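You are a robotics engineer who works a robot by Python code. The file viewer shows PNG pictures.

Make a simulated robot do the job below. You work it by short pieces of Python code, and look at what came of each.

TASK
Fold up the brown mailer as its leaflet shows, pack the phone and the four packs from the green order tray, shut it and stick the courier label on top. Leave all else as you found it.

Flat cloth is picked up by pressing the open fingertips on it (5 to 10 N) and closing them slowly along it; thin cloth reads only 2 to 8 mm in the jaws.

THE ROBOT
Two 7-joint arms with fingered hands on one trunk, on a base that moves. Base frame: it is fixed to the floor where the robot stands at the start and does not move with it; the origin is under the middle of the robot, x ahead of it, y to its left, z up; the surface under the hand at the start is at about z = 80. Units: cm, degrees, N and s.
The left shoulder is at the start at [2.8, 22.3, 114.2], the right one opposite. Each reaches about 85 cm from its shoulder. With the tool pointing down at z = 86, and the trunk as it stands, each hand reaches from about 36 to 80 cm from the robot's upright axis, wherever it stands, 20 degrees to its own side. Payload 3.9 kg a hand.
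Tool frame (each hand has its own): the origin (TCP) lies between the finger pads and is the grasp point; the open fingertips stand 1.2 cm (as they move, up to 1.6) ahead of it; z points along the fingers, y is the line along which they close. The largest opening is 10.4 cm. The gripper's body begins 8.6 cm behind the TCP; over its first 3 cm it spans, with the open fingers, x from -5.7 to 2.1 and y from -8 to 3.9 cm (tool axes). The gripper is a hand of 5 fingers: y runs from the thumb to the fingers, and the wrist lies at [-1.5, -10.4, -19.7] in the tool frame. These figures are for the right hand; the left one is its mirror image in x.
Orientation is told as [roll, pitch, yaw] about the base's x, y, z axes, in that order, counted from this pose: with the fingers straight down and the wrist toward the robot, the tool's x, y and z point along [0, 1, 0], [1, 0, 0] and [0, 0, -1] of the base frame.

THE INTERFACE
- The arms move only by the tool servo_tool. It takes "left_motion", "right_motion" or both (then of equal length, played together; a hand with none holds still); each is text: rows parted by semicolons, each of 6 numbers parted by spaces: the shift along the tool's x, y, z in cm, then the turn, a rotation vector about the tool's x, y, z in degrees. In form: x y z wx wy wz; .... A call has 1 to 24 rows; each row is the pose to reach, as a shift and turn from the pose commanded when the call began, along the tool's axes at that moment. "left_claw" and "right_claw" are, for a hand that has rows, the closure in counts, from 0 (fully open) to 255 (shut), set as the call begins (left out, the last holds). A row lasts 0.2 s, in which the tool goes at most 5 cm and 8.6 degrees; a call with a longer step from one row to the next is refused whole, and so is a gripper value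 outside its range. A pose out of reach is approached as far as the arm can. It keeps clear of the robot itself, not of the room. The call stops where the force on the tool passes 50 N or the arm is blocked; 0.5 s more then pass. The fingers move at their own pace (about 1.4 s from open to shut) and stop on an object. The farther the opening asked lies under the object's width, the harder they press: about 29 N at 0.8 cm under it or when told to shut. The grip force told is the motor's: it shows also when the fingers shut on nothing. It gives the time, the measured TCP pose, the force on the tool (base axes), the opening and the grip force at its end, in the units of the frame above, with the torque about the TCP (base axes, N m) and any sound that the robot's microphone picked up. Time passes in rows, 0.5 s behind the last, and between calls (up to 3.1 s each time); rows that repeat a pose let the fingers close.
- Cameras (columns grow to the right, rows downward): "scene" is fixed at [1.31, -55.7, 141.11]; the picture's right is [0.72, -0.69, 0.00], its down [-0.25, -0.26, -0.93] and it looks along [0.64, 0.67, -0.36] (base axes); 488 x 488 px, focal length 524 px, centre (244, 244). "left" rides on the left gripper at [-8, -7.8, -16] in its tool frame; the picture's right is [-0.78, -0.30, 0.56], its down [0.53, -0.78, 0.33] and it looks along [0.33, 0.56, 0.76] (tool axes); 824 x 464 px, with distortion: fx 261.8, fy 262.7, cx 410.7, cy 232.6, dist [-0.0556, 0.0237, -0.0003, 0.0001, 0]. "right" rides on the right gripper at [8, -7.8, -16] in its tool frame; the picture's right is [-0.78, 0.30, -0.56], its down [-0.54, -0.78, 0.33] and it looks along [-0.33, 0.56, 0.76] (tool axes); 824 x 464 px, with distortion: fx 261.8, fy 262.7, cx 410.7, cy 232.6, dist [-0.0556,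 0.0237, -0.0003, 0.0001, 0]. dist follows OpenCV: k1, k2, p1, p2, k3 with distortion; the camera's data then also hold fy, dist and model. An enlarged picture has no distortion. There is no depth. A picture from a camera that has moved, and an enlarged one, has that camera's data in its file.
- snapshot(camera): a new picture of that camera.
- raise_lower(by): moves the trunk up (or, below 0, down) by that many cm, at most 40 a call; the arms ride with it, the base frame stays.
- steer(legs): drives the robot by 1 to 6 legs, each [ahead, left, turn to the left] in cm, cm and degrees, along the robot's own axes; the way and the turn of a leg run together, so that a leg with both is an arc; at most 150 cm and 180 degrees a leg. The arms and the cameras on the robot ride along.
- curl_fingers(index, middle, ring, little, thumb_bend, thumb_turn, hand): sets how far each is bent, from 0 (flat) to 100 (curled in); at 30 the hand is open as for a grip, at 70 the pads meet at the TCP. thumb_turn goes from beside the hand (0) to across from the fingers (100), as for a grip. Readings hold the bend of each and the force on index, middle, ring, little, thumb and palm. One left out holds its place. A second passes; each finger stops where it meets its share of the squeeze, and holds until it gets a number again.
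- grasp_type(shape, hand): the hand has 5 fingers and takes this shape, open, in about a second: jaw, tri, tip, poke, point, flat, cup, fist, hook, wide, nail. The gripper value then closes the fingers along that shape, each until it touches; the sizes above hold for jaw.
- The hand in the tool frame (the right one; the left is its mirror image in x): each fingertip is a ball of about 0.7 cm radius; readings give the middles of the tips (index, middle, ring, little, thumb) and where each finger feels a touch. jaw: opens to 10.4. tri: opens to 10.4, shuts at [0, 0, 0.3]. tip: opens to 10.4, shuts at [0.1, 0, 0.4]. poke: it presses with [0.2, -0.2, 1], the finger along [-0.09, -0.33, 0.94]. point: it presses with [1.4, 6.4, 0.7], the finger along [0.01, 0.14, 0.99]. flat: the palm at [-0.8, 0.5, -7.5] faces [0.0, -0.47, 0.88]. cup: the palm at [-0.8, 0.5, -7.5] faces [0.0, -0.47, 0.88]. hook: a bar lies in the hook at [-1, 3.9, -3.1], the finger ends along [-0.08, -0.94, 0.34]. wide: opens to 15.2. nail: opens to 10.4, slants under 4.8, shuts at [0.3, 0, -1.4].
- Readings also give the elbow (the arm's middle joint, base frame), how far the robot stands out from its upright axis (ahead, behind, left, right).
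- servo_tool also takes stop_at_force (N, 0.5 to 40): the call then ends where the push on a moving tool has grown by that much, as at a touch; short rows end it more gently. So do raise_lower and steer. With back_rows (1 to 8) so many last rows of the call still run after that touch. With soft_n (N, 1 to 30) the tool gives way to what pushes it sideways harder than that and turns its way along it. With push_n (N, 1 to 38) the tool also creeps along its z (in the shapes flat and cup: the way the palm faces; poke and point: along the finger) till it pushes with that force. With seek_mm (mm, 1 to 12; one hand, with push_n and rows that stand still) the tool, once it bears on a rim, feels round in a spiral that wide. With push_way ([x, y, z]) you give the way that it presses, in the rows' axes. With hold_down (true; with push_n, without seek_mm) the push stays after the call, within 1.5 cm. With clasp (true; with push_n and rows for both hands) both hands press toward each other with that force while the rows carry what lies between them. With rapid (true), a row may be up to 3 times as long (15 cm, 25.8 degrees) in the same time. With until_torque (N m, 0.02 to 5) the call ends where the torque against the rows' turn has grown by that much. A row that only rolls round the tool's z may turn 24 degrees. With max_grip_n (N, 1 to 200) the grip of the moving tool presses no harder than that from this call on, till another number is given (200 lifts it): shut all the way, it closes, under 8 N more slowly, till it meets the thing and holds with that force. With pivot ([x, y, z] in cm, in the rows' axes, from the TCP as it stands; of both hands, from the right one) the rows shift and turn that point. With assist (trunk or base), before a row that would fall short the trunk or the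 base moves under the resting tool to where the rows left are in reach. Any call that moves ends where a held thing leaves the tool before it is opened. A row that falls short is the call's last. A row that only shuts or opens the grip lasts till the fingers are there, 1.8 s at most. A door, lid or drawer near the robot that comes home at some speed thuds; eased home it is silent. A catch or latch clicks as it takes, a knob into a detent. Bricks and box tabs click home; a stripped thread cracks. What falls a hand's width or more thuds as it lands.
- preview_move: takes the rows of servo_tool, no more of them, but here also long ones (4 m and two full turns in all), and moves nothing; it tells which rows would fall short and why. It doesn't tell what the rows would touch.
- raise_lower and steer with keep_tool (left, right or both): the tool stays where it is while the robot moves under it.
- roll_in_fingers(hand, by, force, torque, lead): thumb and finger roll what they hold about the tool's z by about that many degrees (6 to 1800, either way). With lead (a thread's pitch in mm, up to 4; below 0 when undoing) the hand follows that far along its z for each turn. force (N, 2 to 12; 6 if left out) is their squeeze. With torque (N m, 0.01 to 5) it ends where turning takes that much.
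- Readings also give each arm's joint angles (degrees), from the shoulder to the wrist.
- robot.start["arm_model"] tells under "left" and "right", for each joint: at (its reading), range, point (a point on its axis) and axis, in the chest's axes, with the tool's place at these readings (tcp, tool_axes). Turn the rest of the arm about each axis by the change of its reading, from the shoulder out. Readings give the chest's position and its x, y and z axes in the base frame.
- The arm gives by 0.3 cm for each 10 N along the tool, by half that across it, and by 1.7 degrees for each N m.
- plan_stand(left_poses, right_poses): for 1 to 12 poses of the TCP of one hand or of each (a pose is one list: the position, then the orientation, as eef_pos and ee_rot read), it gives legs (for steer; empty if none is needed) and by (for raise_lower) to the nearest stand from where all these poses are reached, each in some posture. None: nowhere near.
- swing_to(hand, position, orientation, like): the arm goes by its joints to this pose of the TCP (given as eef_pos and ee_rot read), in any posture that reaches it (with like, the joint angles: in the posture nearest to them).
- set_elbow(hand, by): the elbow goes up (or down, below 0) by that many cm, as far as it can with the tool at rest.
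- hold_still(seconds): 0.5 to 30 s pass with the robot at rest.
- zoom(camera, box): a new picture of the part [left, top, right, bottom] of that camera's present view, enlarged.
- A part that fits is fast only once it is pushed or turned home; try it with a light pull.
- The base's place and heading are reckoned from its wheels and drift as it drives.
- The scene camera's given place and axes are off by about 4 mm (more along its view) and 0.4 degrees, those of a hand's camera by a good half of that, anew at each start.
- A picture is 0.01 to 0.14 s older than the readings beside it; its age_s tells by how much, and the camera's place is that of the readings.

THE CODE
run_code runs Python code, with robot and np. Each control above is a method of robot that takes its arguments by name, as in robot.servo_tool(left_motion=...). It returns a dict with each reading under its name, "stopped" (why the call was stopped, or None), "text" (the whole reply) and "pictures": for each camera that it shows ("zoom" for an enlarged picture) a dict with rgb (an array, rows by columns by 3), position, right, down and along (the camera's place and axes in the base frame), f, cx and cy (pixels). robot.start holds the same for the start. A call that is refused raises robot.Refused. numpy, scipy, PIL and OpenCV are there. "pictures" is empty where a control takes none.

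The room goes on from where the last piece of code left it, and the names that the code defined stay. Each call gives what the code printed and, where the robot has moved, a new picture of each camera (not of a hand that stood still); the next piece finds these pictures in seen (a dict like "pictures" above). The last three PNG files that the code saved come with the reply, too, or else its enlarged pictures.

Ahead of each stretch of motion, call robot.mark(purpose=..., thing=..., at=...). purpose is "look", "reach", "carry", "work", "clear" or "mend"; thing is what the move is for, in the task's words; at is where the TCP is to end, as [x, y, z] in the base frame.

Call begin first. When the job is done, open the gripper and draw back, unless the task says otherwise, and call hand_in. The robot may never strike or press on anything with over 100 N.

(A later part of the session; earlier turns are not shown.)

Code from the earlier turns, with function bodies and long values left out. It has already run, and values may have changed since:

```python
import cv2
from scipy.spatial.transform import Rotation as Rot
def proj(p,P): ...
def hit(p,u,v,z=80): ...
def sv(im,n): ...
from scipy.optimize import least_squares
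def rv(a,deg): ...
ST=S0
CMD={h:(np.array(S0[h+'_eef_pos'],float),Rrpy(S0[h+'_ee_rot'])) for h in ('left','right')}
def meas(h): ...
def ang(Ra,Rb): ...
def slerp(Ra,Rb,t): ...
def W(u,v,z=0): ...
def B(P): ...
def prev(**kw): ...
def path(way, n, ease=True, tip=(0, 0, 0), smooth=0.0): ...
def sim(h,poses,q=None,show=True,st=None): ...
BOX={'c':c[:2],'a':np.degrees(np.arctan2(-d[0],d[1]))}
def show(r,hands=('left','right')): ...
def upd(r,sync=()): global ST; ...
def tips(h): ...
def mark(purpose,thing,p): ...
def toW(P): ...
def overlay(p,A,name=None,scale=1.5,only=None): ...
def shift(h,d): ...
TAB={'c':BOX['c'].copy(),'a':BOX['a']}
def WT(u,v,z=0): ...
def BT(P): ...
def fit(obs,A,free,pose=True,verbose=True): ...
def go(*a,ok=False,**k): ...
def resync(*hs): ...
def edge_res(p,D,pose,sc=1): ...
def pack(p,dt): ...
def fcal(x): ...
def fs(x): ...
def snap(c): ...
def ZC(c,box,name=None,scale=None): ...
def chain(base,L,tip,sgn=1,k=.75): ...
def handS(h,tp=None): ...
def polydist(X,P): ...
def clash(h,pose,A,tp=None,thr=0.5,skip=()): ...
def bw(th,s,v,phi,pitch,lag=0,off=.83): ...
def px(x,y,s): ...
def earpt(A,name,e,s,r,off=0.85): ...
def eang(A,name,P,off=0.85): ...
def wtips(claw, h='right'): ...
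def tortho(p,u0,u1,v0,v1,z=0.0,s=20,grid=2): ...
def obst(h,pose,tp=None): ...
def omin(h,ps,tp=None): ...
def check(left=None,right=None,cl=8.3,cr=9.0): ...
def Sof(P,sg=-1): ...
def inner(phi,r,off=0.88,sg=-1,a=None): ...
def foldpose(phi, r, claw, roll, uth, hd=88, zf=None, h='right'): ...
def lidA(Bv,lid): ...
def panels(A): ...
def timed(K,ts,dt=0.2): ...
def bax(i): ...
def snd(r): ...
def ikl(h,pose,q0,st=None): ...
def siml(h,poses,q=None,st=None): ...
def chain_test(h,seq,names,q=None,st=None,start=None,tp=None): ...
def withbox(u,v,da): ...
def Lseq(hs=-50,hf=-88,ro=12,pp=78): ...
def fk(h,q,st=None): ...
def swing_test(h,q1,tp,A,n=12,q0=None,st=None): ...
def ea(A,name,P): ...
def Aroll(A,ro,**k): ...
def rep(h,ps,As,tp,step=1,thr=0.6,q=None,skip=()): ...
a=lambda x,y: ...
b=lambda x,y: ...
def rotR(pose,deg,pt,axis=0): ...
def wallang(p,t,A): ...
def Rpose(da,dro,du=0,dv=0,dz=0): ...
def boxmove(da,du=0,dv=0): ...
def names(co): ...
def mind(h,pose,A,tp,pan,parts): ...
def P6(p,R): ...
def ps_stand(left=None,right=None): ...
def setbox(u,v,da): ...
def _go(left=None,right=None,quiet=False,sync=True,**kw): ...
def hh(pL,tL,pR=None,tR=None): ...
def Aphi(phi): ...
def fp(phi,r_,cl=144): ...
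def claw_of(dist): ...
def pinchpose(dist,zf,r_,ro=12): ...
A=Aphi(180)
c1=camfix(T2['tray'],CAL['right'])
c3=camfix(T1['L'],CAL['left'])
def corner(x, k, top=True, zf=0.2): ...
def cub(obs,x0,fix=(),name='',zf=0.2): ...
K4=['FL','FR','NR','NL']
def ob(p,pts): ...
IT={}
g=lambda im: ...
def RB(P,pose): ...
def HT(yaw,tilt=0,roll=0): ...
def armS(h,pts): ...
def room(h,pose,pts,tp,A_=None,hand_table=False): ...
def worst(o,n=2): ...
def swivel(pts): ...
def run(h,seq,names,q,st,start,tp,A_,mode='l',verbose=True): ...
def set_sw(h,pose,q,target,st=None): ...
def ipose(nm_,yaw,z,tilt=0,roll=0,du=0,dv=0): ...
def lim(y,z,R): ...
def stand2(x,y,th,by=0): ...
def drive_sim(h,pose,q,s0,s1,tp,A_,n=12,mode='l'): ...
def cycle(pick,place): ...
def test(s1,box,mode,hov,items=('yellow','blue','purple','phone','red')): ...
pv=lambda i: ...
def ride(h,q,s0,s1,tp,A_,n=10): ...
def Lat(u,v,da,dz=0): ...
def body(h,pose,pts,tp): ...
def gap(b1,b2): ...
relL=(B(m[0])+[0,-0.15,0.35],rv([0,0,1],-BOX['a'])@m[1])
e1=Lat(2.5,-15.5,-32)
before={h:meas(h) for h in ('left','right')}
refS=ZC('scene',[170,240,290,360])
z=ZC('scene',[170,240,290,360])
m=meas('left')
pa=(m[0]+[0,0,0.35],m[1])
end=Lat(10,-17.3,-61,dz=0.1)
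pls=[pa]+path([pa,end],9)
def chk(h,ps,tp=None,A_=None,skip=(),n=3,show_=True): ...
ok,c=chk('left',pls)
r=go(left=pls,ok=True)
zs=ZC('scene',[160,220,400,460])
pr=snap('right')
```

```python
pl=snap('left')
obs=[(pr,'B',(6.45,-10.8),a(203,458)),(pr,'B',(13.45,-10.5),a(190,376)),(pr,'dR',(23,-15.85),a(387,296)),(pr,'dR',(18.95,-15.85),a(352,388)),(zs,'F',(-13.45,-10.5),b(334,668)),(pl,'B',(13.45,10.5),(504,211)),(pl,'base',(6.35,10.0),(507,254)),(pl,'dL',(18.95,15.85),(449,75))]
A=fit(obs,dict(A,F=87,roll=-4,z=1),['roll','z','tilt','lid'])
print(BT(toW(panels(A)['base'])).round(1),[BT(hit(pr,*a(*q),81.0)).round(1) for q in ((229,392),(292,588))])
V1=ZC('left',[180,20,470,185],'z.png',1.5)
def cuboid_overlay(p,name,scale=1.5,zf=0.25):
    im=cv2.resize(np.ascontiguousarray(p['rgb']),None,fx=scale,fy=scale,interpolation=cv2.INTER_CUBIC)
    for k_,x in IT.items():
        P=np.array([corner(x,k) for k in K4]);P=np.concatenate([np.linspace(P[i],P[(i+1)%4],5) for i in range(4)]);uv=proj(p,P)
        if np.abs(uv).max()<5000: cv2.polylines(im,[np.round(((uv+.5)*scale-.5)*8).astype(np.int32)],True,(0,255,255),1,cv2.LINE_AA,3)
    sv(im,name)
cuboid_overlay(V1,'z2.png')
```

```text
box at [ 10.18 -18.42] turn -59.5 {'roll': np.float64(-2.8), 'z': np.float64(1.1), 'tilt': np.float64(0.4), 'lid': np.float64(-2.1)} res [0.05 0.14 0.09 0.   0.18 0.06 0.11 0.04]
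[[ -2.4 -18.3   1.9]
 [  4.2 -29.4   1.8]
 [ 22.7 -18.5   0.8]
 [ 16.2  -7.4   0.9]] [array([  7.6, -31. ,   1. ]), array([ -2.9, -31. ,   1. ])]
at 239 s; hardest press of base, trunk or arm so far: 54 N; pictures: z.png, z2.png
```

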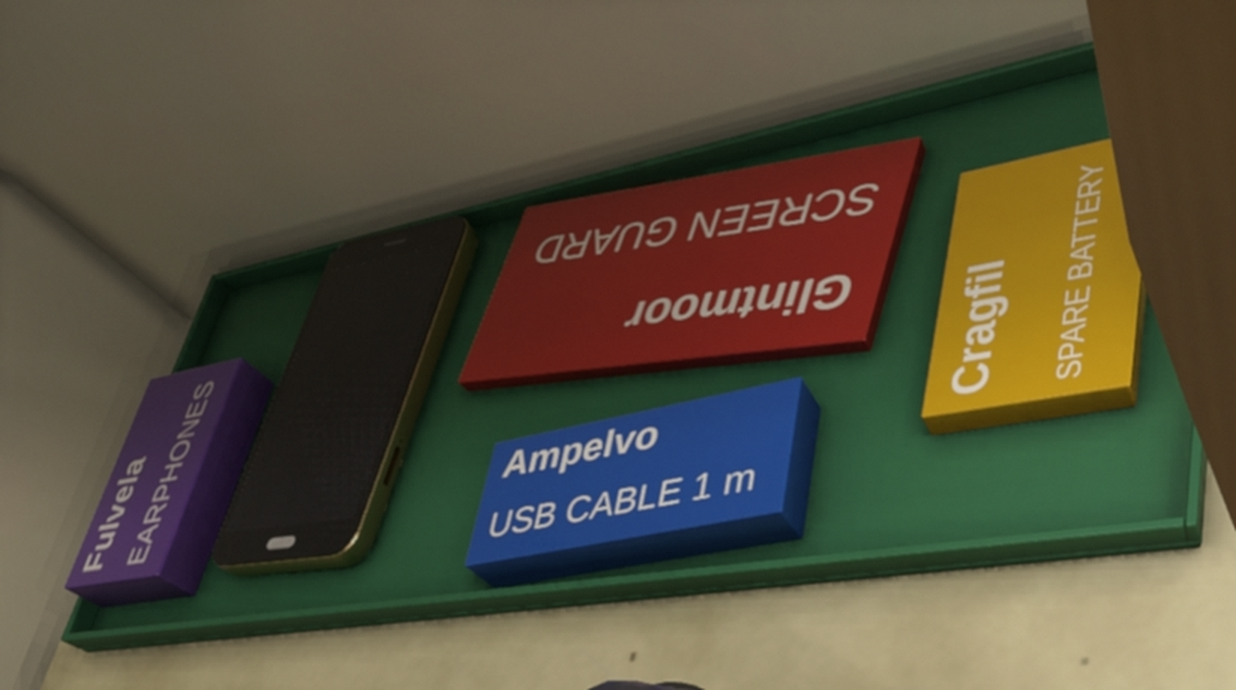

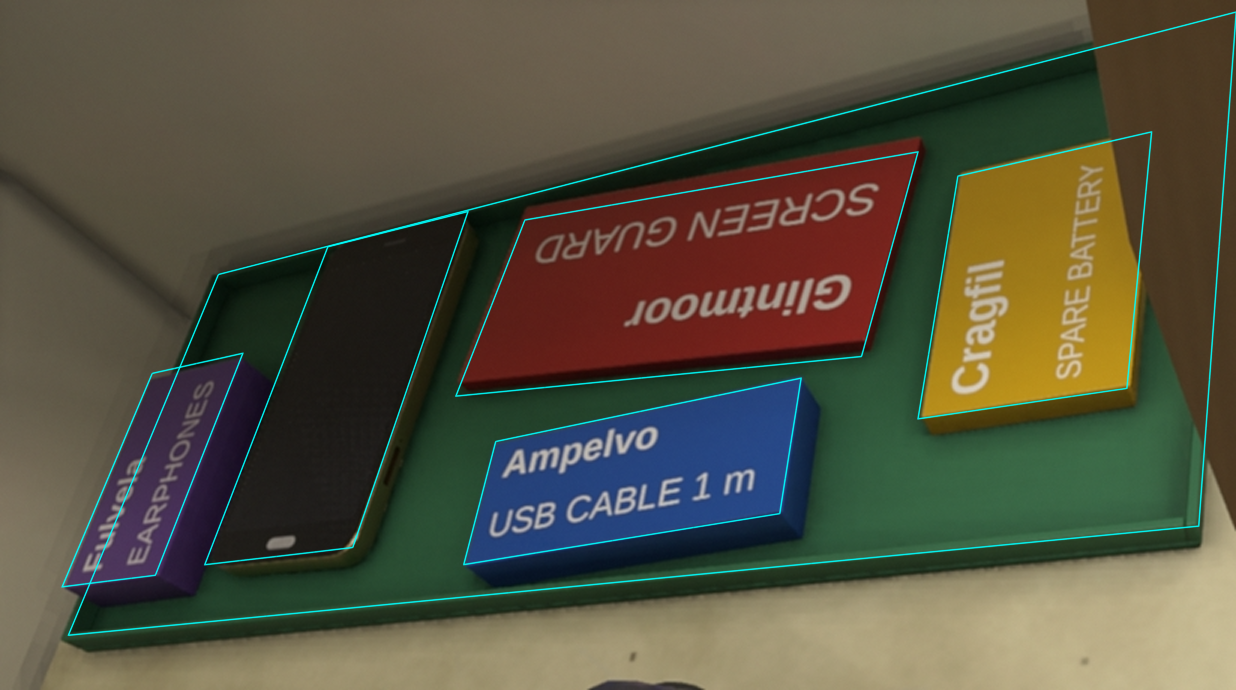

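```python
A.update(roll=0,z=0,tilt=0);t185L=wtips(185,'left')
p0=CMD['left'];pa=shift('left',[0,0,-0.6]);up=(W(-0.8,10.9,9.0),p0[1]);hov=(WT(27.5,-6,8.5),HT(8,0))
pls=[pa,pa]+path([pa,up,hov],12,smooth=0.5)
ok,c=chk('left',pls,t185L,A,skip=('SL','IL'));assert ok
mark('clear','left wall of the mailer',hov[0])
r=go(left=pls,left_claw=185)
st0=dict(ST)
mark('reach','the green order tray',hov[0])
r=robot.raise_lower(by=-12,keep_tool='both');upd(r);print(r['stopped'],r['chest position'],r['chest axes'],r['trunk travel left (down, up)']);show(r)
for h in ('left','right'): print(h,(meas(h)[0]-CMD[h][0]).round(2),round(ang(meas(h)[1],CMD[h][1]),1))
```

```text
chk left l [ 70  63 -66  91  46 -75  65] e0.0 sw 81 el [ 46  29 107] tuck/cam 1.6 lid/cam 2.4 F/little 3.0
  chk left m [ 70  63 -66  91  46 -75  65] e0.0 sw 81 el [ 46  29 107] tuck/cam 1.6 lid/cam 2.4 F/little 3.0
  [left off [-0.04  0.05  0.31] 0.4 deg]
t 242.0 stopped=None
 L box[-1.99 21.22  8.81] rot[0.3, 0.2, 13.2] F[0.8, -0.1, 0.2] T[0.0, -0.01, -0.01] open 4.23 grip 0.0 ff[0.1, 0.0, 0.1, 0.0, 0.0, 0.1]
    q[ 70  63 -66  92  46 -75  64] elbow[46.04, 29.19, 107.56]
 extra {"left joints allow a turn about the tool's z of": [120.0, -110.0], 'hardest press of base, trunk or arm so far': '54 N', 'stops so far': 1}
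None [14.49, -12.72, 101.08] [[0.9062, -0.3518, -0.2347], [0.3614, 0.9324, -0.0019], [0.2195, -0.0831, 0.9721]] [-13.4, 25.8]
t 244.6 stopped=None
 L box[-1.93 21.12  8.83] rot[0.2, 0.2, 13.2] F[0.1, 0.0, -1.2] T[0.01, -0.01, 0.01] open 4.23 grip 0.0 ff[0.0, 0.1, 0.0, 0.1, 0.0, 0.0]
    q[ 89  68 -56 102  55 -93  59] elbow[49.37, 29.5, 97.9]
 R box[ 13.68 -23.84  14.05] rot[-0.8, -14.9, -43.9] F[-0.4, 0.3, -0.8] T[0.0, -0.03, -0.04] open 4.21 grip 0.0 ff[0.0, 0.0, 0.0, 0.0, 0.0, 0.1]
    q[ 128   12  -90  121 -108  115  -56] elbow[35.52, -50.15, 113.71]
 extra {'hardest press of base, trunk or arm so far': '54 N', 'stops so far': 1}
left [-0.09 -0.06  0.33] 0.3
right [ 0.03 -0.03 -0.06] 0.1
at 245 s; hardest press of base, trunk or arm so far: 54 N; pictures: scene, left
```

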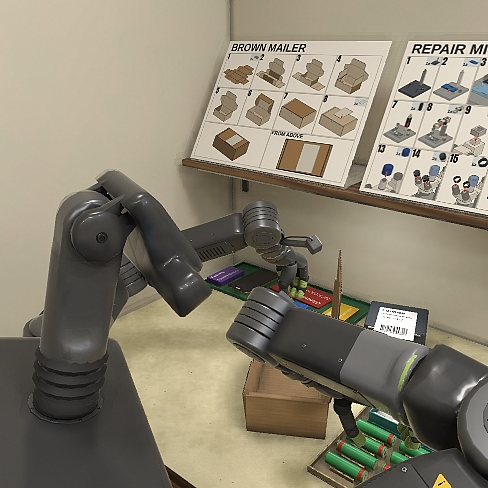

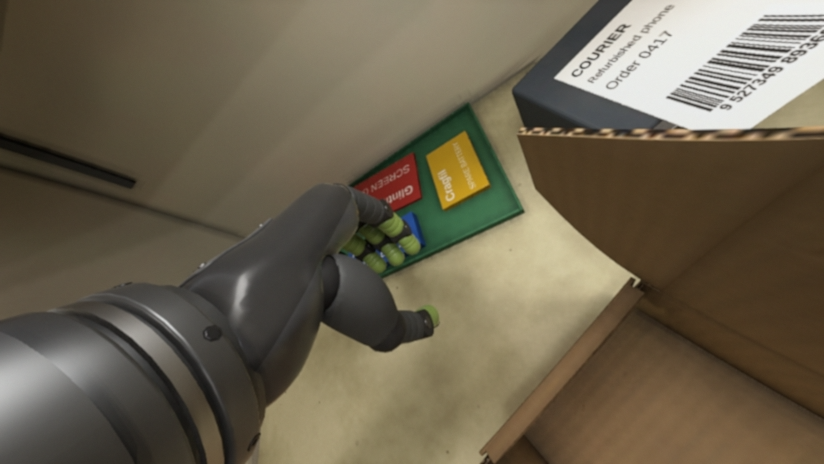

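```python
resync('left');pl=snap('left')
V2=ZC('left',[340,85,550,265],'z.png',1.5);cuboid_overlay(V2,'z2.png');overlay(pl,A,'l.png',1.5)
print(BT(np.array(V2['position'])))
```

```text
[ 20.65007428 -15.30425569  24.91046532]
at 245 s; hardest press of base, trunk or arm so far: 54 N; pictures: z.png, z2.png, l.png
```

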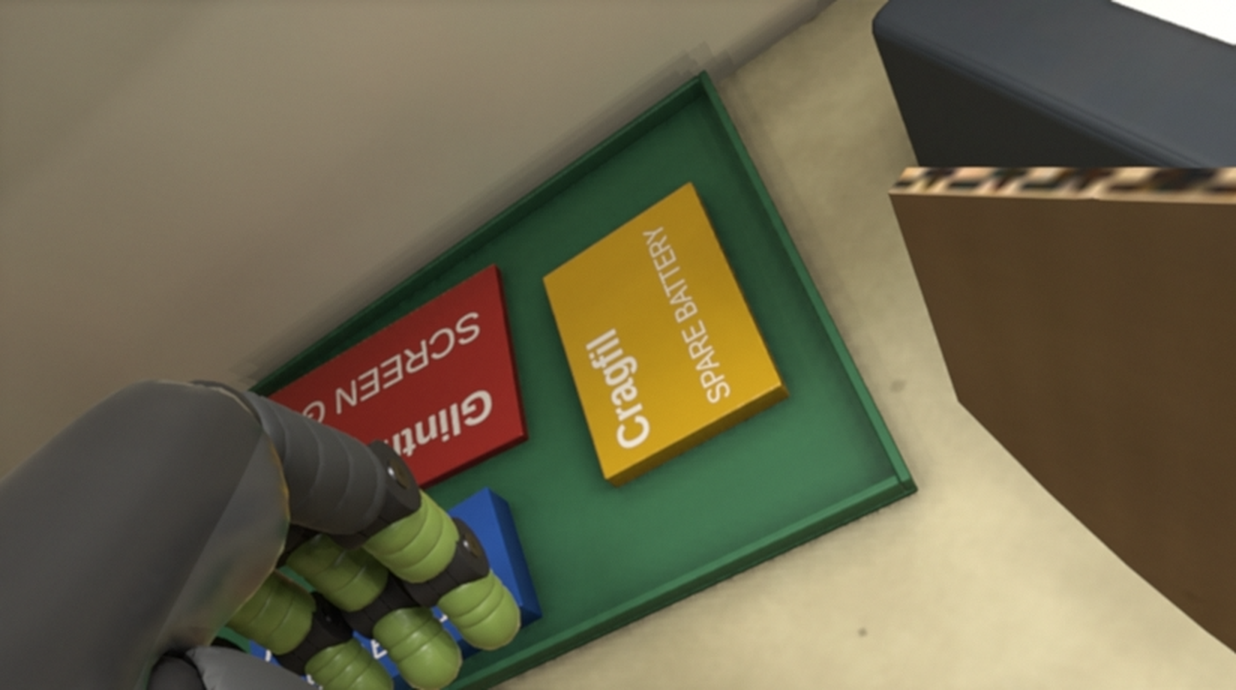

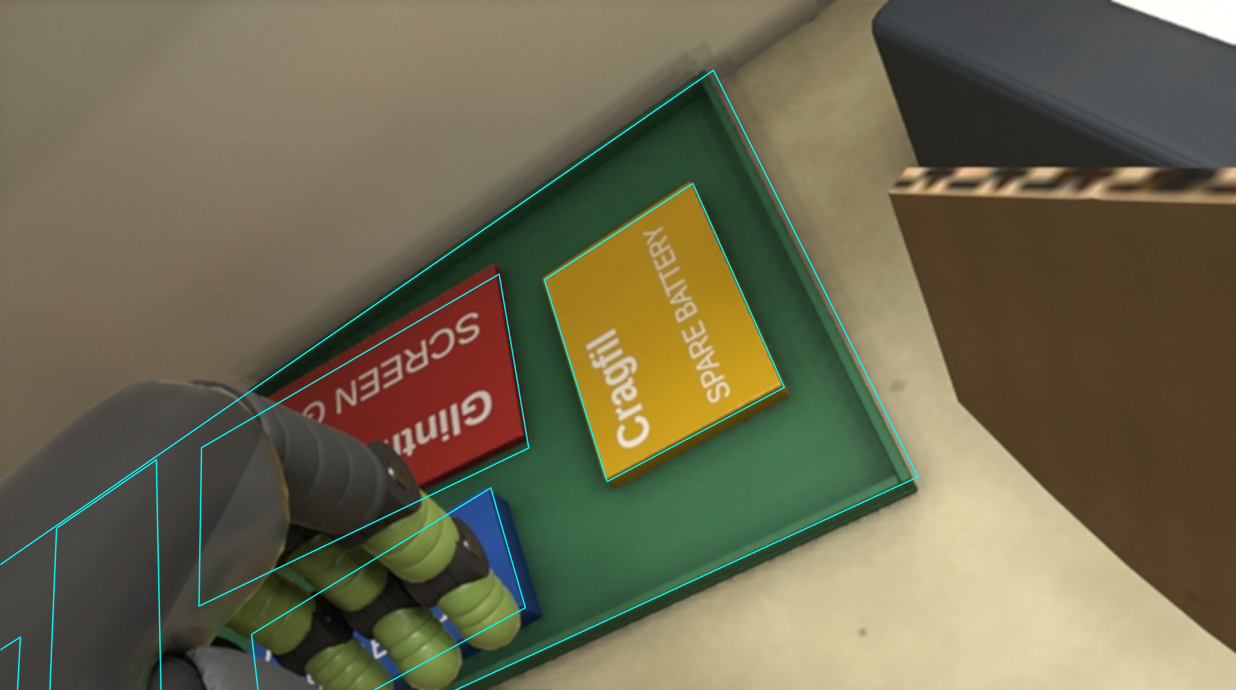

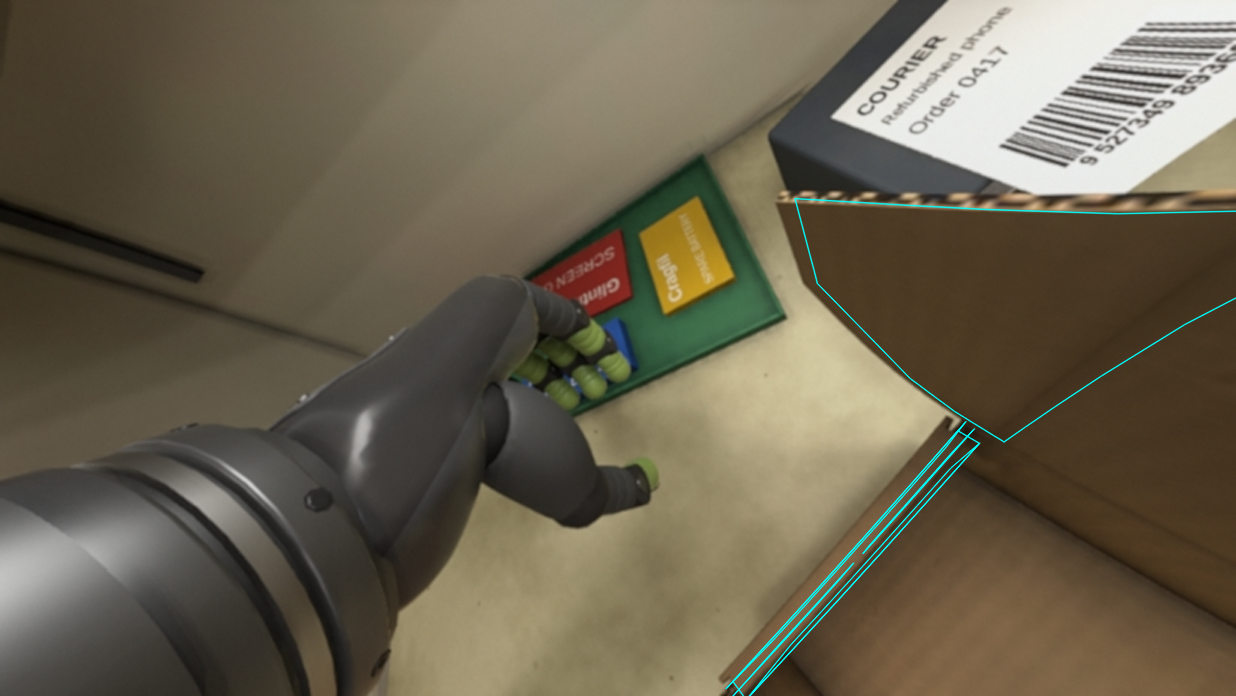

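```python
def obs_(p,pts,bot=()): return ob(p,[None if q is None else a(*q) for q in pts])+[(p,k.lower(),a(*q)) for k,q in bot]
IT['yellow']=cub(obs_(V1,[(959,171),None,(1131,387),(921,416)],[('NL',(928,433)),('NR',(1136,404))])+obs_(V2,[(543,278),(691,183),(783,385),(606,479)],[('NR',(789,395)),('NL',(617,487))]),IT['yellow'],name='yellow',zf=0.25)
IT['red']=cub(obs_(V1,[(524,207),(920,137),(866,343),(459,383)],[('NR',(870,349)),('NL',(465,388))])+obs_(V2,[None,(496,265),(524,436),None],[('NR',(528,440))])+ob(c1,[(164,86),(498,54),(521,189),(187,232)]),IT['red'],name='red',zf=0.25)
IT['blue']=cub(obs_(V1,[(496,443),(802,378),(781,513),(467,566)],[('NR',(801,539)),('FR',(821,406))])+obs_(V2,[None,(489,488),(524,606),None],[('NR',(541,617)),('FR',(508,501))]),IT['blue'],name='blue',zf=0.25)
IT['purple']=cub(obs_(V1,[(149,379),(243,358),(157,576),(66,588)],[('NR',(194,596)),('FR',(273,381))])+ob(c3,[(110+166/4,220+537/4),(110+333/4,220+417/4),(110+420/4,220+684/4),(110+237/4,220+803/4)]),IT['purple'],name='purple',zf=0.25)
IT['tray']=cub(obs_(V1,[(212,275),None,(1199,526),(62,637)])+obs_(V2,[None,(705,71),(913,479),None]),[41.2,6,0,17,41.5,0.95],fix=(5,),name='tray')
obs=[(pl,'dL',(23,15.85),a(779,199)),(pl,'dL',(18.95,15.85),a(803,282)),(pl,'SL',(6.55,17.95),a(948,417)),(pl,'SL',(-6.55,17.95),a(720,679)),(pl,'base',(6.35,10.0),a(959,468)),(pl,'base',(-6.35,10.0),a(790,655))]
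ps_=snap('scene');obs+=[(ps_,'SR',(-6.55,-10.8),(245,430)),(ps_,'SR',(6.55,-10.8),(326,438)),(ps_,'SR',(-6.55,-17.95),(243,391))]
A=fit(obs,A,['lid'])
t83=wtips(83,'left');p0=CMD['left'];Ry=HT(IT['yellow'][2]);gy=(WT(IT['yellow'][0],IT['yellow'][1]-0.4,1.35),Ry)
pls=path([p0,(WT(36,-7.5,6.2),slerp(p0[1],Ry,0.6)),(gy[0]+[0,0,2.6],Ry),(gy[0]+[0,0,1.0],Ry)],11,smooth=0.5)
chk('left',pls,t83,A,n=4)
```

```text
yellow [ 41.45 -10.01   0.22   8.77   5.75   0.88] res [0.08 0.09 0.05 0.01 0.09 0.04 0.09 0.04 0.04 0.07 0.  ]
red [44.94  2.85 -4.92  7.75 15.95  0.55] res [0.09 0.07 0.07 0.1  0.05 0.08 0.08 0.06 0.09 0.04 0.11 0.09 0.1 ]
blue [36.04  1.87  2.98  4.54 10.86  1.36] res [0.03 0.04 0.01 0.04 0.06 0.08 0.03 0.04 0.1  0.02]
purple [39.16 23.95  0.53  9.46  5.14  1.5 ] res [0.07 0.04 0.09 0.11 0.09 0.07 0.05 0.03 0.12 0.11]
tray [41.18  5.87  0.1  17.05 41.32  0.95] res [0.01 0.16 0.05 0.09 0.05]
box at [ 10.35 -18.34] turn -59.0 {'lid': np.float64(-1.8)} res [0.08 0.15 0.36 0.38 0.62 0.44 0.1  0.33 0.58]
  chk left l [ 91  47 -60  60  51 -72  36] e0.0 sw 68 el [56 20 96] shelf/wrist 0.9 tuck/cam 1.8 bwall/middleM 2.2 dL/cam 3.7
  chk left m [ 91  47 -60  60  51 -72  36] e0.0 sw 68 el [56 20 96] shelf/wrist 0.9 tuck/cam 1.8 bwall/middleM 2.2 dL/cam 3.7
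at 245 s; hardest press of base, trunk or arm so far: 54 N; pictures: scene
```

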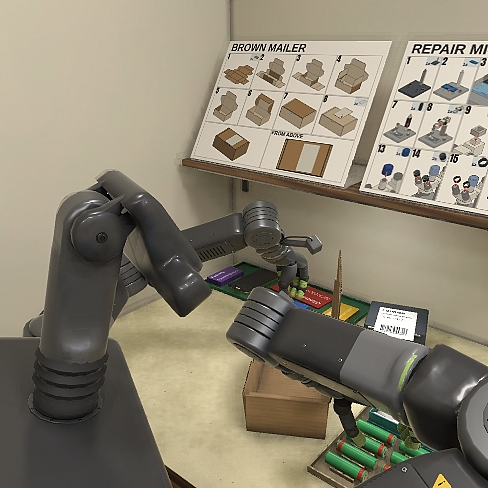

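```python
pls=path([p0,(WT(34.5,-7.0,5.6),slerp(p0[1],Ry,0.6)),(gy[0]+[0,0,2.4],Ry),(gy[0]+[0,0,0.9],Ry)],11,smooth=0.5)
ok,c=chk('left',pls,t83,A,n=4);assert ok and c>1.2
mark('reach','the yellow spare battery pack',gy[0])
r=go(left=pls,left_claw=83)
print(BT(tips('left')).round(2))
z=ZC('left',[300,150,560,400],'z.png',1.5)
```

```text
chk left l [ 91  47 -60  60  51 -72  36] e0.0 sw 68 el [56 20 96] shelf/wrist 1.6 tuck/cam 1.9 bwall/middleM 2.2 dL/cam 2.8
  chk left m [ 91  47 -60  60  51 -72  36] e0.0 sw 68 el [56 20 96] shelf/wrist 1.6 tuck/cam 1.9 bwall/middleM 2.2 dL/cam 2.8
  [left off [-0.03  0.05  0.12] 0.4 deg]
t 247.3 stopped=None
 L box[ 9.17 30.75  2.37] rot[-0.1, -0.3, 5.7] F[-0.1, -0.2, 0.5] T[-0.01, 0.01, -0.03] open 10.47 grip 0.1 ff[0.1, 0.1, 0.1, 0.0, 0.0, 0.0]
    q[ 90  47 -58  61  49 -73  36] elbow[55.69, 19.78, 95.76]
 extra {"left joints allow a turn about the tool's z of": [60.0, -60.0], 'hardest press of base, trunk or arm so far': '54 N', 'stops so far': 1}
[[ 47.24 -10.86   2.08]
 [ 47.22  -9.17   2.02]
 [ 47.31  -7.47   2.3 ]
 [ 47.    -5.94   4.27]
 [ 35.48 -10.36   2.18]]
at 247 s; hardest press of base, trunk or arm so far: 54 N; pictures: scene, left, z.png
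```

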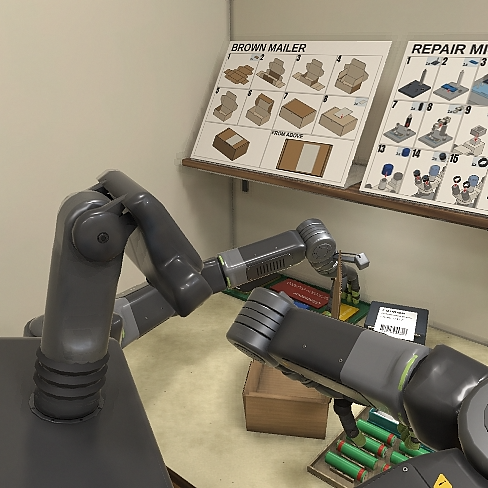

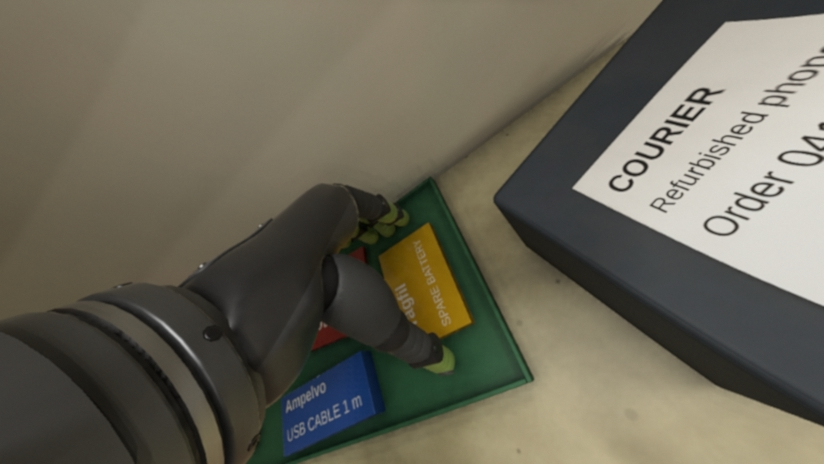

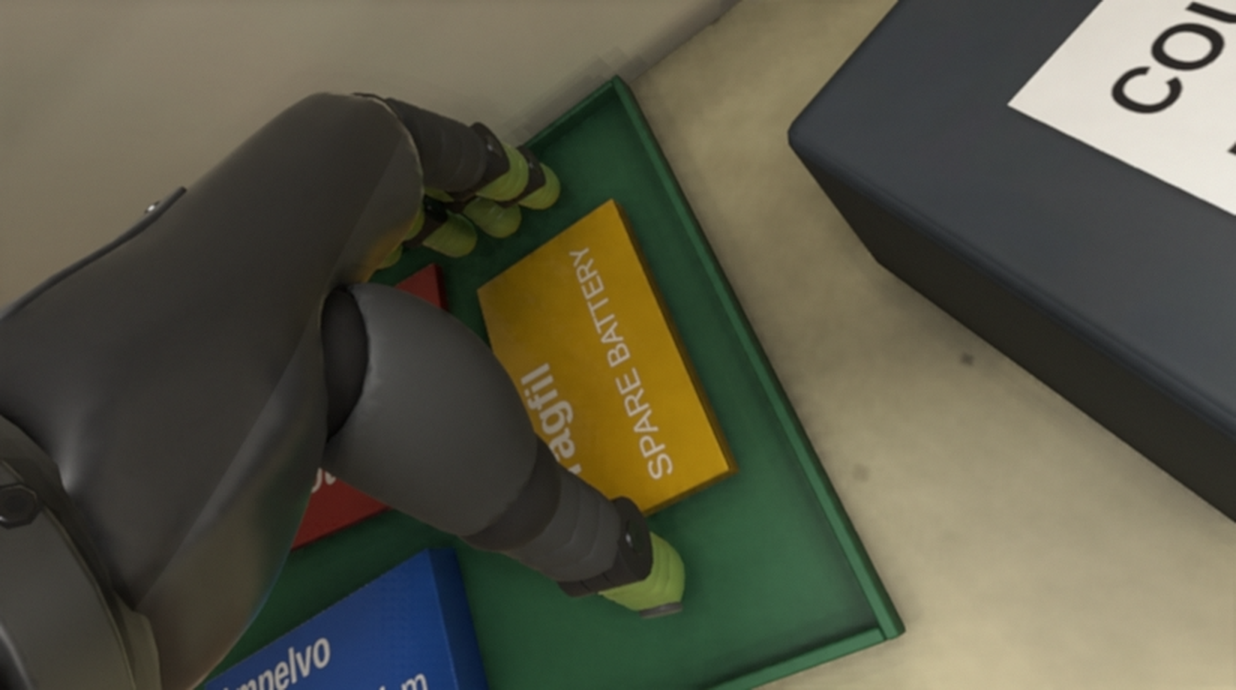

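```python
LABV=[snap('left')]
p0=CMD['left'];Rg=HT(IT['yellow'][2],0.7)
pls=[(p0[0]+[0.05,0,-d],Rg) for d in (0.5,0.8,1.0,1.15,1.3,1.45)]
r=go(left=pls,stop_at_force=3);print(r['stopped']);print(BT(tips('left')).round(2))
```

```text
[left resynced; off by [-0.04  0.07  0.54]]
t 248.9 stopped=stopped in row 5 (left hand): the force on the tool changed by as much as was asked; the commanded pose now lies on the row's line, as far along as the tool got
 L box[ 9.17 30.8   1.34] rot[-0.2, -0.8, 5.7] F[-0.9, -0.7, 1.9] T[-0.03, 0.09, -0.01] open 9.62 grip 8.4 ff[0.4, 0.0, 0.1, 0.1, 2.4, 0.1]
    q[ 88  48 -58  61  49 -72  37] elbow[55.71, 19.92, 95.36]
 extra {'left_touch': [[-0.63, 4.33, 0.47], None, None, None, [0.02, -4.8, 0.7]], "left joints allow a turn about the tool's z of": [60.0, -60.0], 'hardest press of base, trunk or arm so far': '54 N', 'stops so far': 1, 'stopped in row 5 (left hand)': "the force on the tool changed by as much as was asked; the commanded pose now lies on the row's line, as far along as the tool got"}
stopped in row 5 (left hand): the force on the tool changed by as much as was asked; the commanded pose now lies on the row's line, as far along as the tool got
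[[ 46.53 -10.84   0.81]
 [ 46.96  -9.2    1.05]
 [ 47.36  -7.45   1.31]
 [ 47.03  -5.92   3.28]
 [ 36.32 -10.41   0.93]]
at 249 s; hardest press of base, trunk or arm so far: 54 N; pictures: scene, left
```

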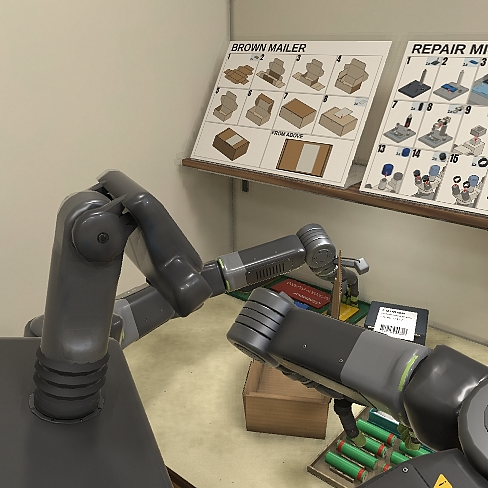

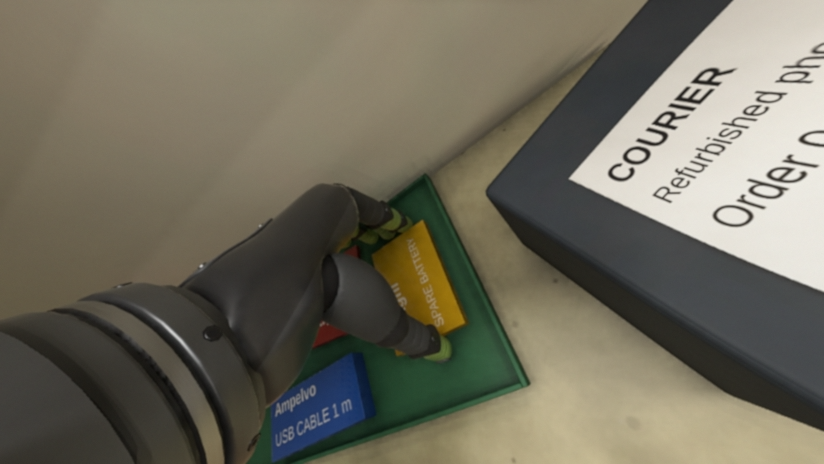

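```python
p0=CMD['left'];pa=shift('left',[0,0,0.12])
pls=[pa]*4+[shift('left',[0,0,d]) for d in (0.6,1.5,2.6)]
mark('carry','the yellow spare battery pack',W(-0.5,0,1.6))
r=go(left=pls,left_claw=255,max_grip_n=14,ok=True);print(BT(tips('left')).round(2))
z=ZC('left',[300,150,560,400],'z.png',1.5)
```

```text
[left off [ 0.06 -0.03  0.  ] 0.0 deg]
t 250.8 stopped=None
 L box[ 9.23 30.83  3.94] rot[-0.2, -0.8, 5.7] F[-0.4, -0.8, -0.6] T[-0.05, -0.01, -0.04] open 9.16 grip 13.9 ff[6.1, 3.1, 0.6, 0.0, 10.0, 0.0]
    q[ 91  47 -57  61  49 -74  36] elbow[55.85, 19.6, 96.06]
 extra {'left_touch': [[-0.62, 4.58, 0.42], [1.11, 4.64, 0.5], [2.69, 4.6, 0.62], None, [-0.03, -4.24, 0.22]], "left joints allow a turn about the tool's z of": [60.0, -60.0], 'hardest press of base, trunk or arm so far': '54 N', 'stops so far': 1}
[[ 46.59 -10.88   3.41]
 [ 46.57  -9.21   3.65]
 [ 46.22  -7.52   4.05]
 [ 46.37  -6.07   5.5 ]
 [ 36.89 -10.45   3.47]]
at 251 s; hardest press of base, trunk or arm so far: 54 N; pictures: scene, left, z.png
```

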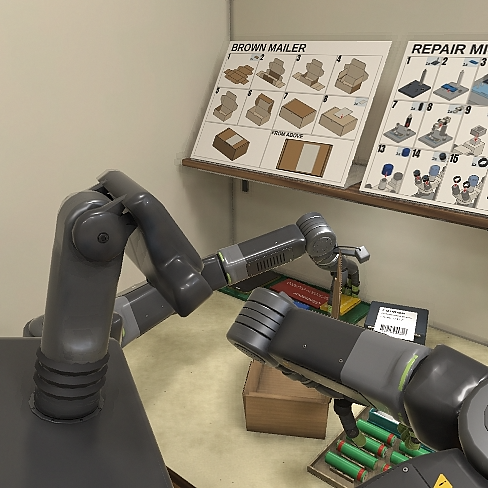

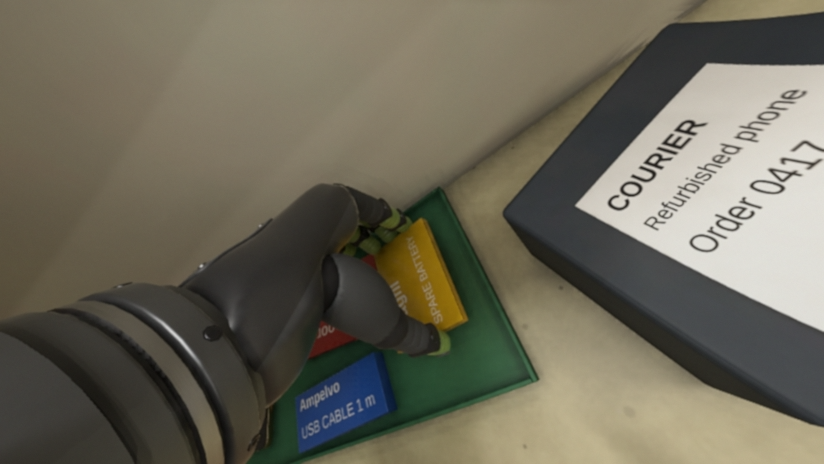

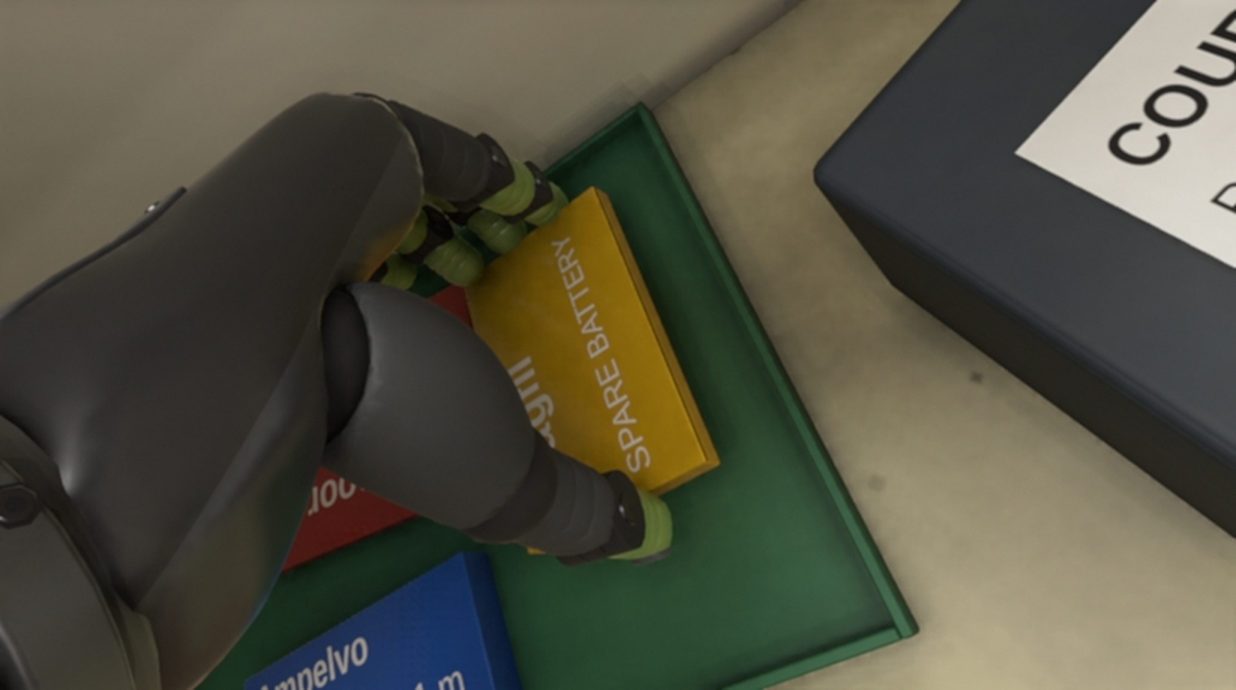

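```python
SZ={'yellow':(8.77,5.75,0.66),'purple':(9.46,5.14,1.27),'blue':(4.54,10.86,1.13),'red':(7.75,15.95,0.32),'phone':(14.4,7.1,0.8)}
def cpt(nm_,k):
    su,sv_={'FL':(1,1),'FR':(1,-1),'NR':(-1,-1),'NL':(-1,1)}[k.upper()];s=SZ[nm_];return np.array([su*s[0]/2,sv_*s[1]/2,s[2]/2*(1 if k.isupper() else -1)])
def inhand(nm_,p,pts,guess):
    def f(x):
        R=Rot.from_rotvec(x[3:]).as_matrix()@guess[1];c=guess[0]+x[:3]
        return np.r_[np.concatenate([(proj(p,c+R@cpt(nm_,k))-np.array(uv))/p['f']*20 for k,uv in pts]),0.05*x[:3],0.02*x[3:]]
    s=least_squares(f,np.zeros(6));R=Rot.from_rotvec(s.x[3:]).as_matrix()@guess[1];c=guess[0]+s.x[:3];m=meas('left')
    print(nm_,'centre',BT(c).round(2),'rot',np.degrees(s.x[3:]).round(1),'res',np.linalg.norm(s.fun[:-6].reshape(-1,2),axis=1).round(2))
    return (m[1].T@(c-m[0]),m[1].T@R)
def ipts(nm_,pose,rel):
    c=pose[0]+pose[1]@rel[0];R=pose[1]@rel[1];return np.array([c+R@cpt(nm_,k) for k in K4+[x.lower() for x in K4]])
rel=inhand('yellow',z,[('FR',a(594,187)),('NR',a(705,467)),('nr',a(719,463)),('fr',a(606,193)),('NL',a(527,551)),('FL',a(465,287))],(WT(41.6,-10,3.2),rv([0,0,1],TAB['a'])))
print(BT(ipts('yellow',meas('left'),rel)).round(2))
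```

```text
yellow centre [41.76 -9.92  3.05] rot [-3.8  0.5 -0.1] res [0.   0.1  0.08 0.04 0.08 0.09]
[[ 46.16  -7.04   3.14]
 [ 46.15 -12.78   3.51]
 [ 37.38 -12.76   3.63]
 [ 37.39  -7.02   3.26]
 [ 46.15  -7.09   2.48]
 [ 46.14 -12.82   2.85]
 [ 37.37 -12.8    2.97]
 [ 37.38  -7.06   2.6 ]]
at 251 s; hardest press of base, trunk or arm so far: 54 N; pictures: none, as the robot has not moved
```

```python
pS=snap('scene');pL=snap('left');pR=snap('right')
overlay(pS,A,'s.png',2);overlay(pL,A,'l.png',1.5);overlay(pR,A,'r.png',1.5)
print(A,BOX,TAB,SZ,rel)
```

```text
{'F': 87, 'B': np.float64(89.13421691992606), 'lid': np.float64(-1.7823331848366994), 'eBR': 90, 'eFR': 90, 'SR': 90, 'tilt': 0, 'roll': 0, 'aR': 90, 'bR': 90, 'z': 0, 'eFL': 90, 'eBL': 90, 'SL': 90, 'bL': 90, 'aL': 90} {'c': array([62.87655259, -4.51609603]), 'a': np.float64(-53.764773659250196)} {'c': array([50.9, 12.8]), 'a': np.float64(5.239236233712841)} {'yellow': (8.77, 5.75, 0.66), 'purple': (9.46, 5.14, 1.27), 'blue': (4.54, 10.86, 1.13), 'red': (7.75, 15.95, 0.32), 'phone': (14.4, 7.1, 0.8)} (array([0.45321538, 0.22715353, 0.88779139]), array([[-0.01039094,  0.99809151,  0.06087175],
       [ 0.99955049,  0.00865555,  0.02870369],
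       [ 0.02812203,  0.06114265, -0.99773279]]))
at 251 s; hardest press of base, trunk or arm so far: 54 N; pictures: s.png, l.png, r.png
```

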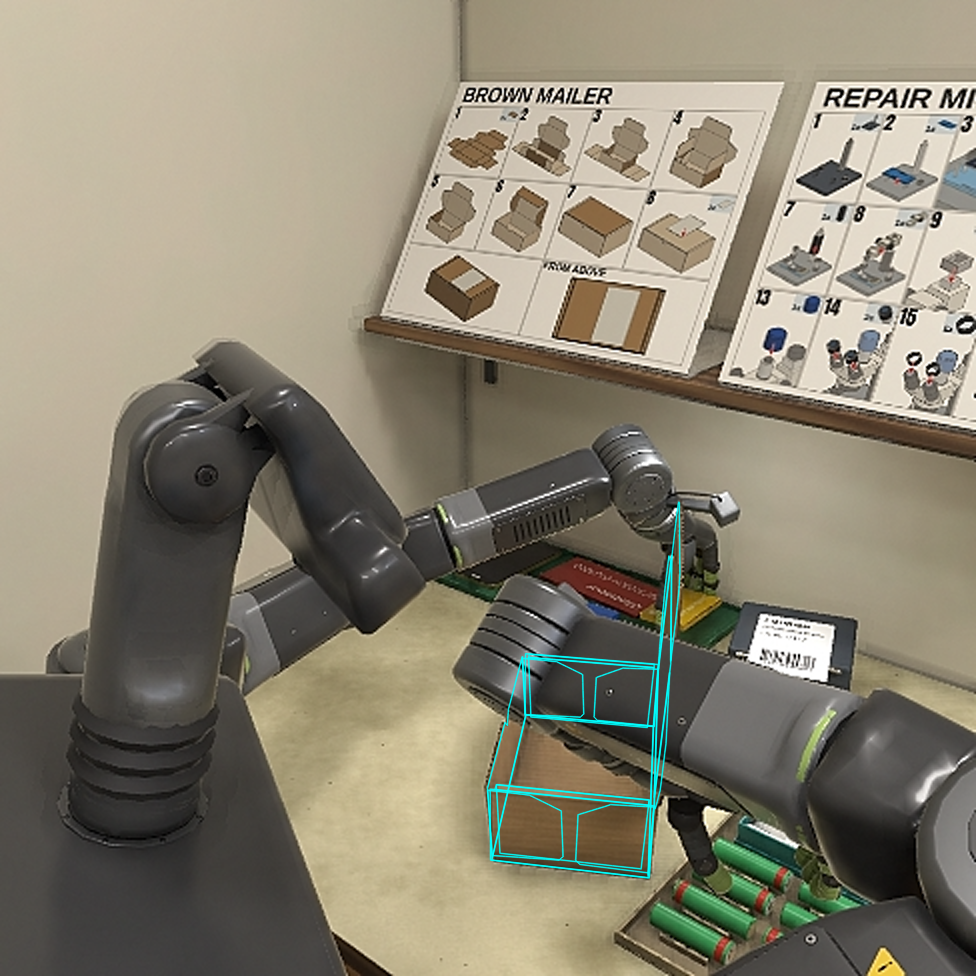

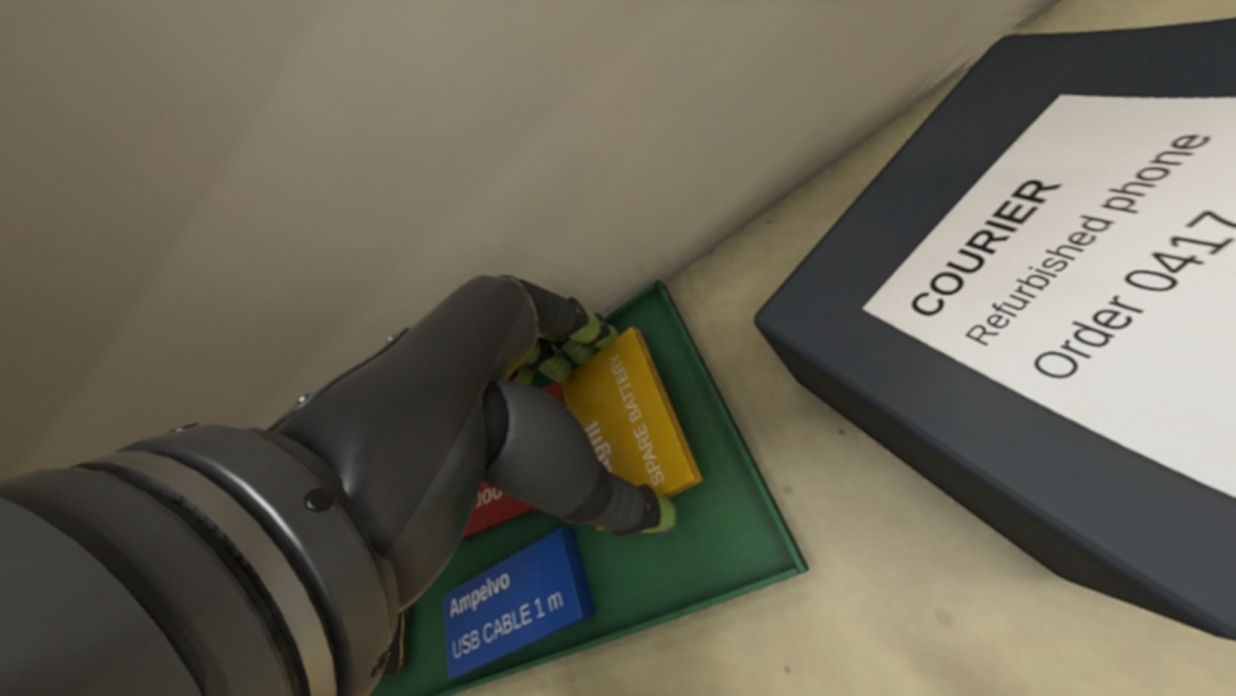

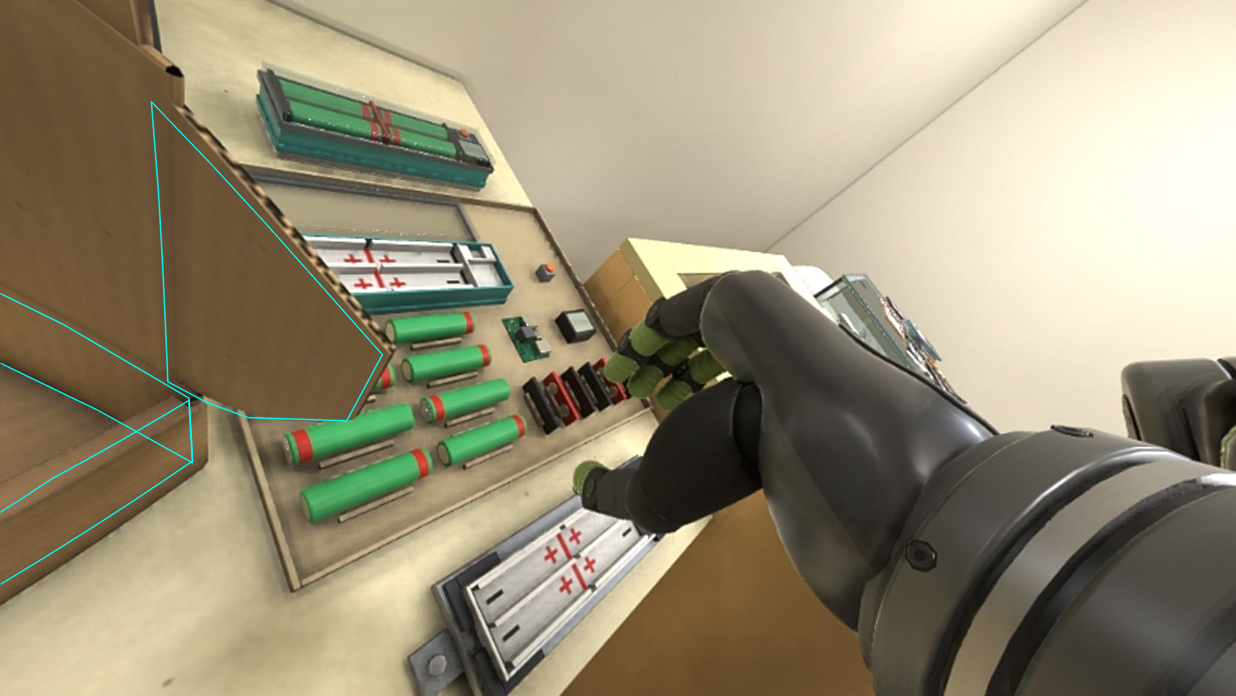

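```python
ZC('scene',(185,35,395,195),'leaf.png')
tpY=np.array(ST['left_fingertips']) if 'left_fingertips' in ST else None
print([k for k in ST.keys()])
print(BT(CMD['left'][0]),BT(meas('left')[0]),ang(CMD['left'][1],meas('left')[1]))
```

```text
['stopped', 'text', 't', 'left_eef_pos', 'left_ee_rot', 'left_contact_force', 'left_wrist_torque', 'left_opening', 'left_grip_force', 'left_shape', 'left_bend', 'left_finger forces', 'left_fingertips', 'left_joint angles', 'left_elbow', 'right_eef_pos', 'right_ee_rot', 'right_contact_force', 'right_wrist_torque', 'right_opening', 'right_grip_force', 'right_shape', 'right_bend', 'right_finger forces', 'right_fingertips', 'right_joint angles', 'right_elbow', 'trunk travel left (down, up)', 'robot x, y, heading', 'stands out', 'chest position', 'chest axes', 'pictures', 'arm_model', "left joints allow a turn about the tool's z of", "right joints allow a turn about the tool's z of", 'the left forearm leant on something, up to 55 N', 'hardest press of base, trunk or arm so far', 'stops so far', 'stopped in row 6 (left hand)', 'left_still pressing with', 'left_touch', 'right_touch', 'stopped in row 6 (right hand)', 'left_mean force', 'right_mean force', 'stopped in row 1 (left hand)', 'stopped in row 5 (right hand)', 'right hand out of reach, approached as far as the arm can', 'stopped in row 1 (right hand)', 'stopped in row 12 (right hand)', 'heard', 'stopped in row 5 (left hand)', 'right_still pressing with']
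[ 41.46906783 -10.33992812   3.94      ] [ 41.52607772 -10.37528166   3.94      ] 0.0
at 251 s; hardest press of base, trunk or arm so far: 54 N; pictures: leaf.png
```

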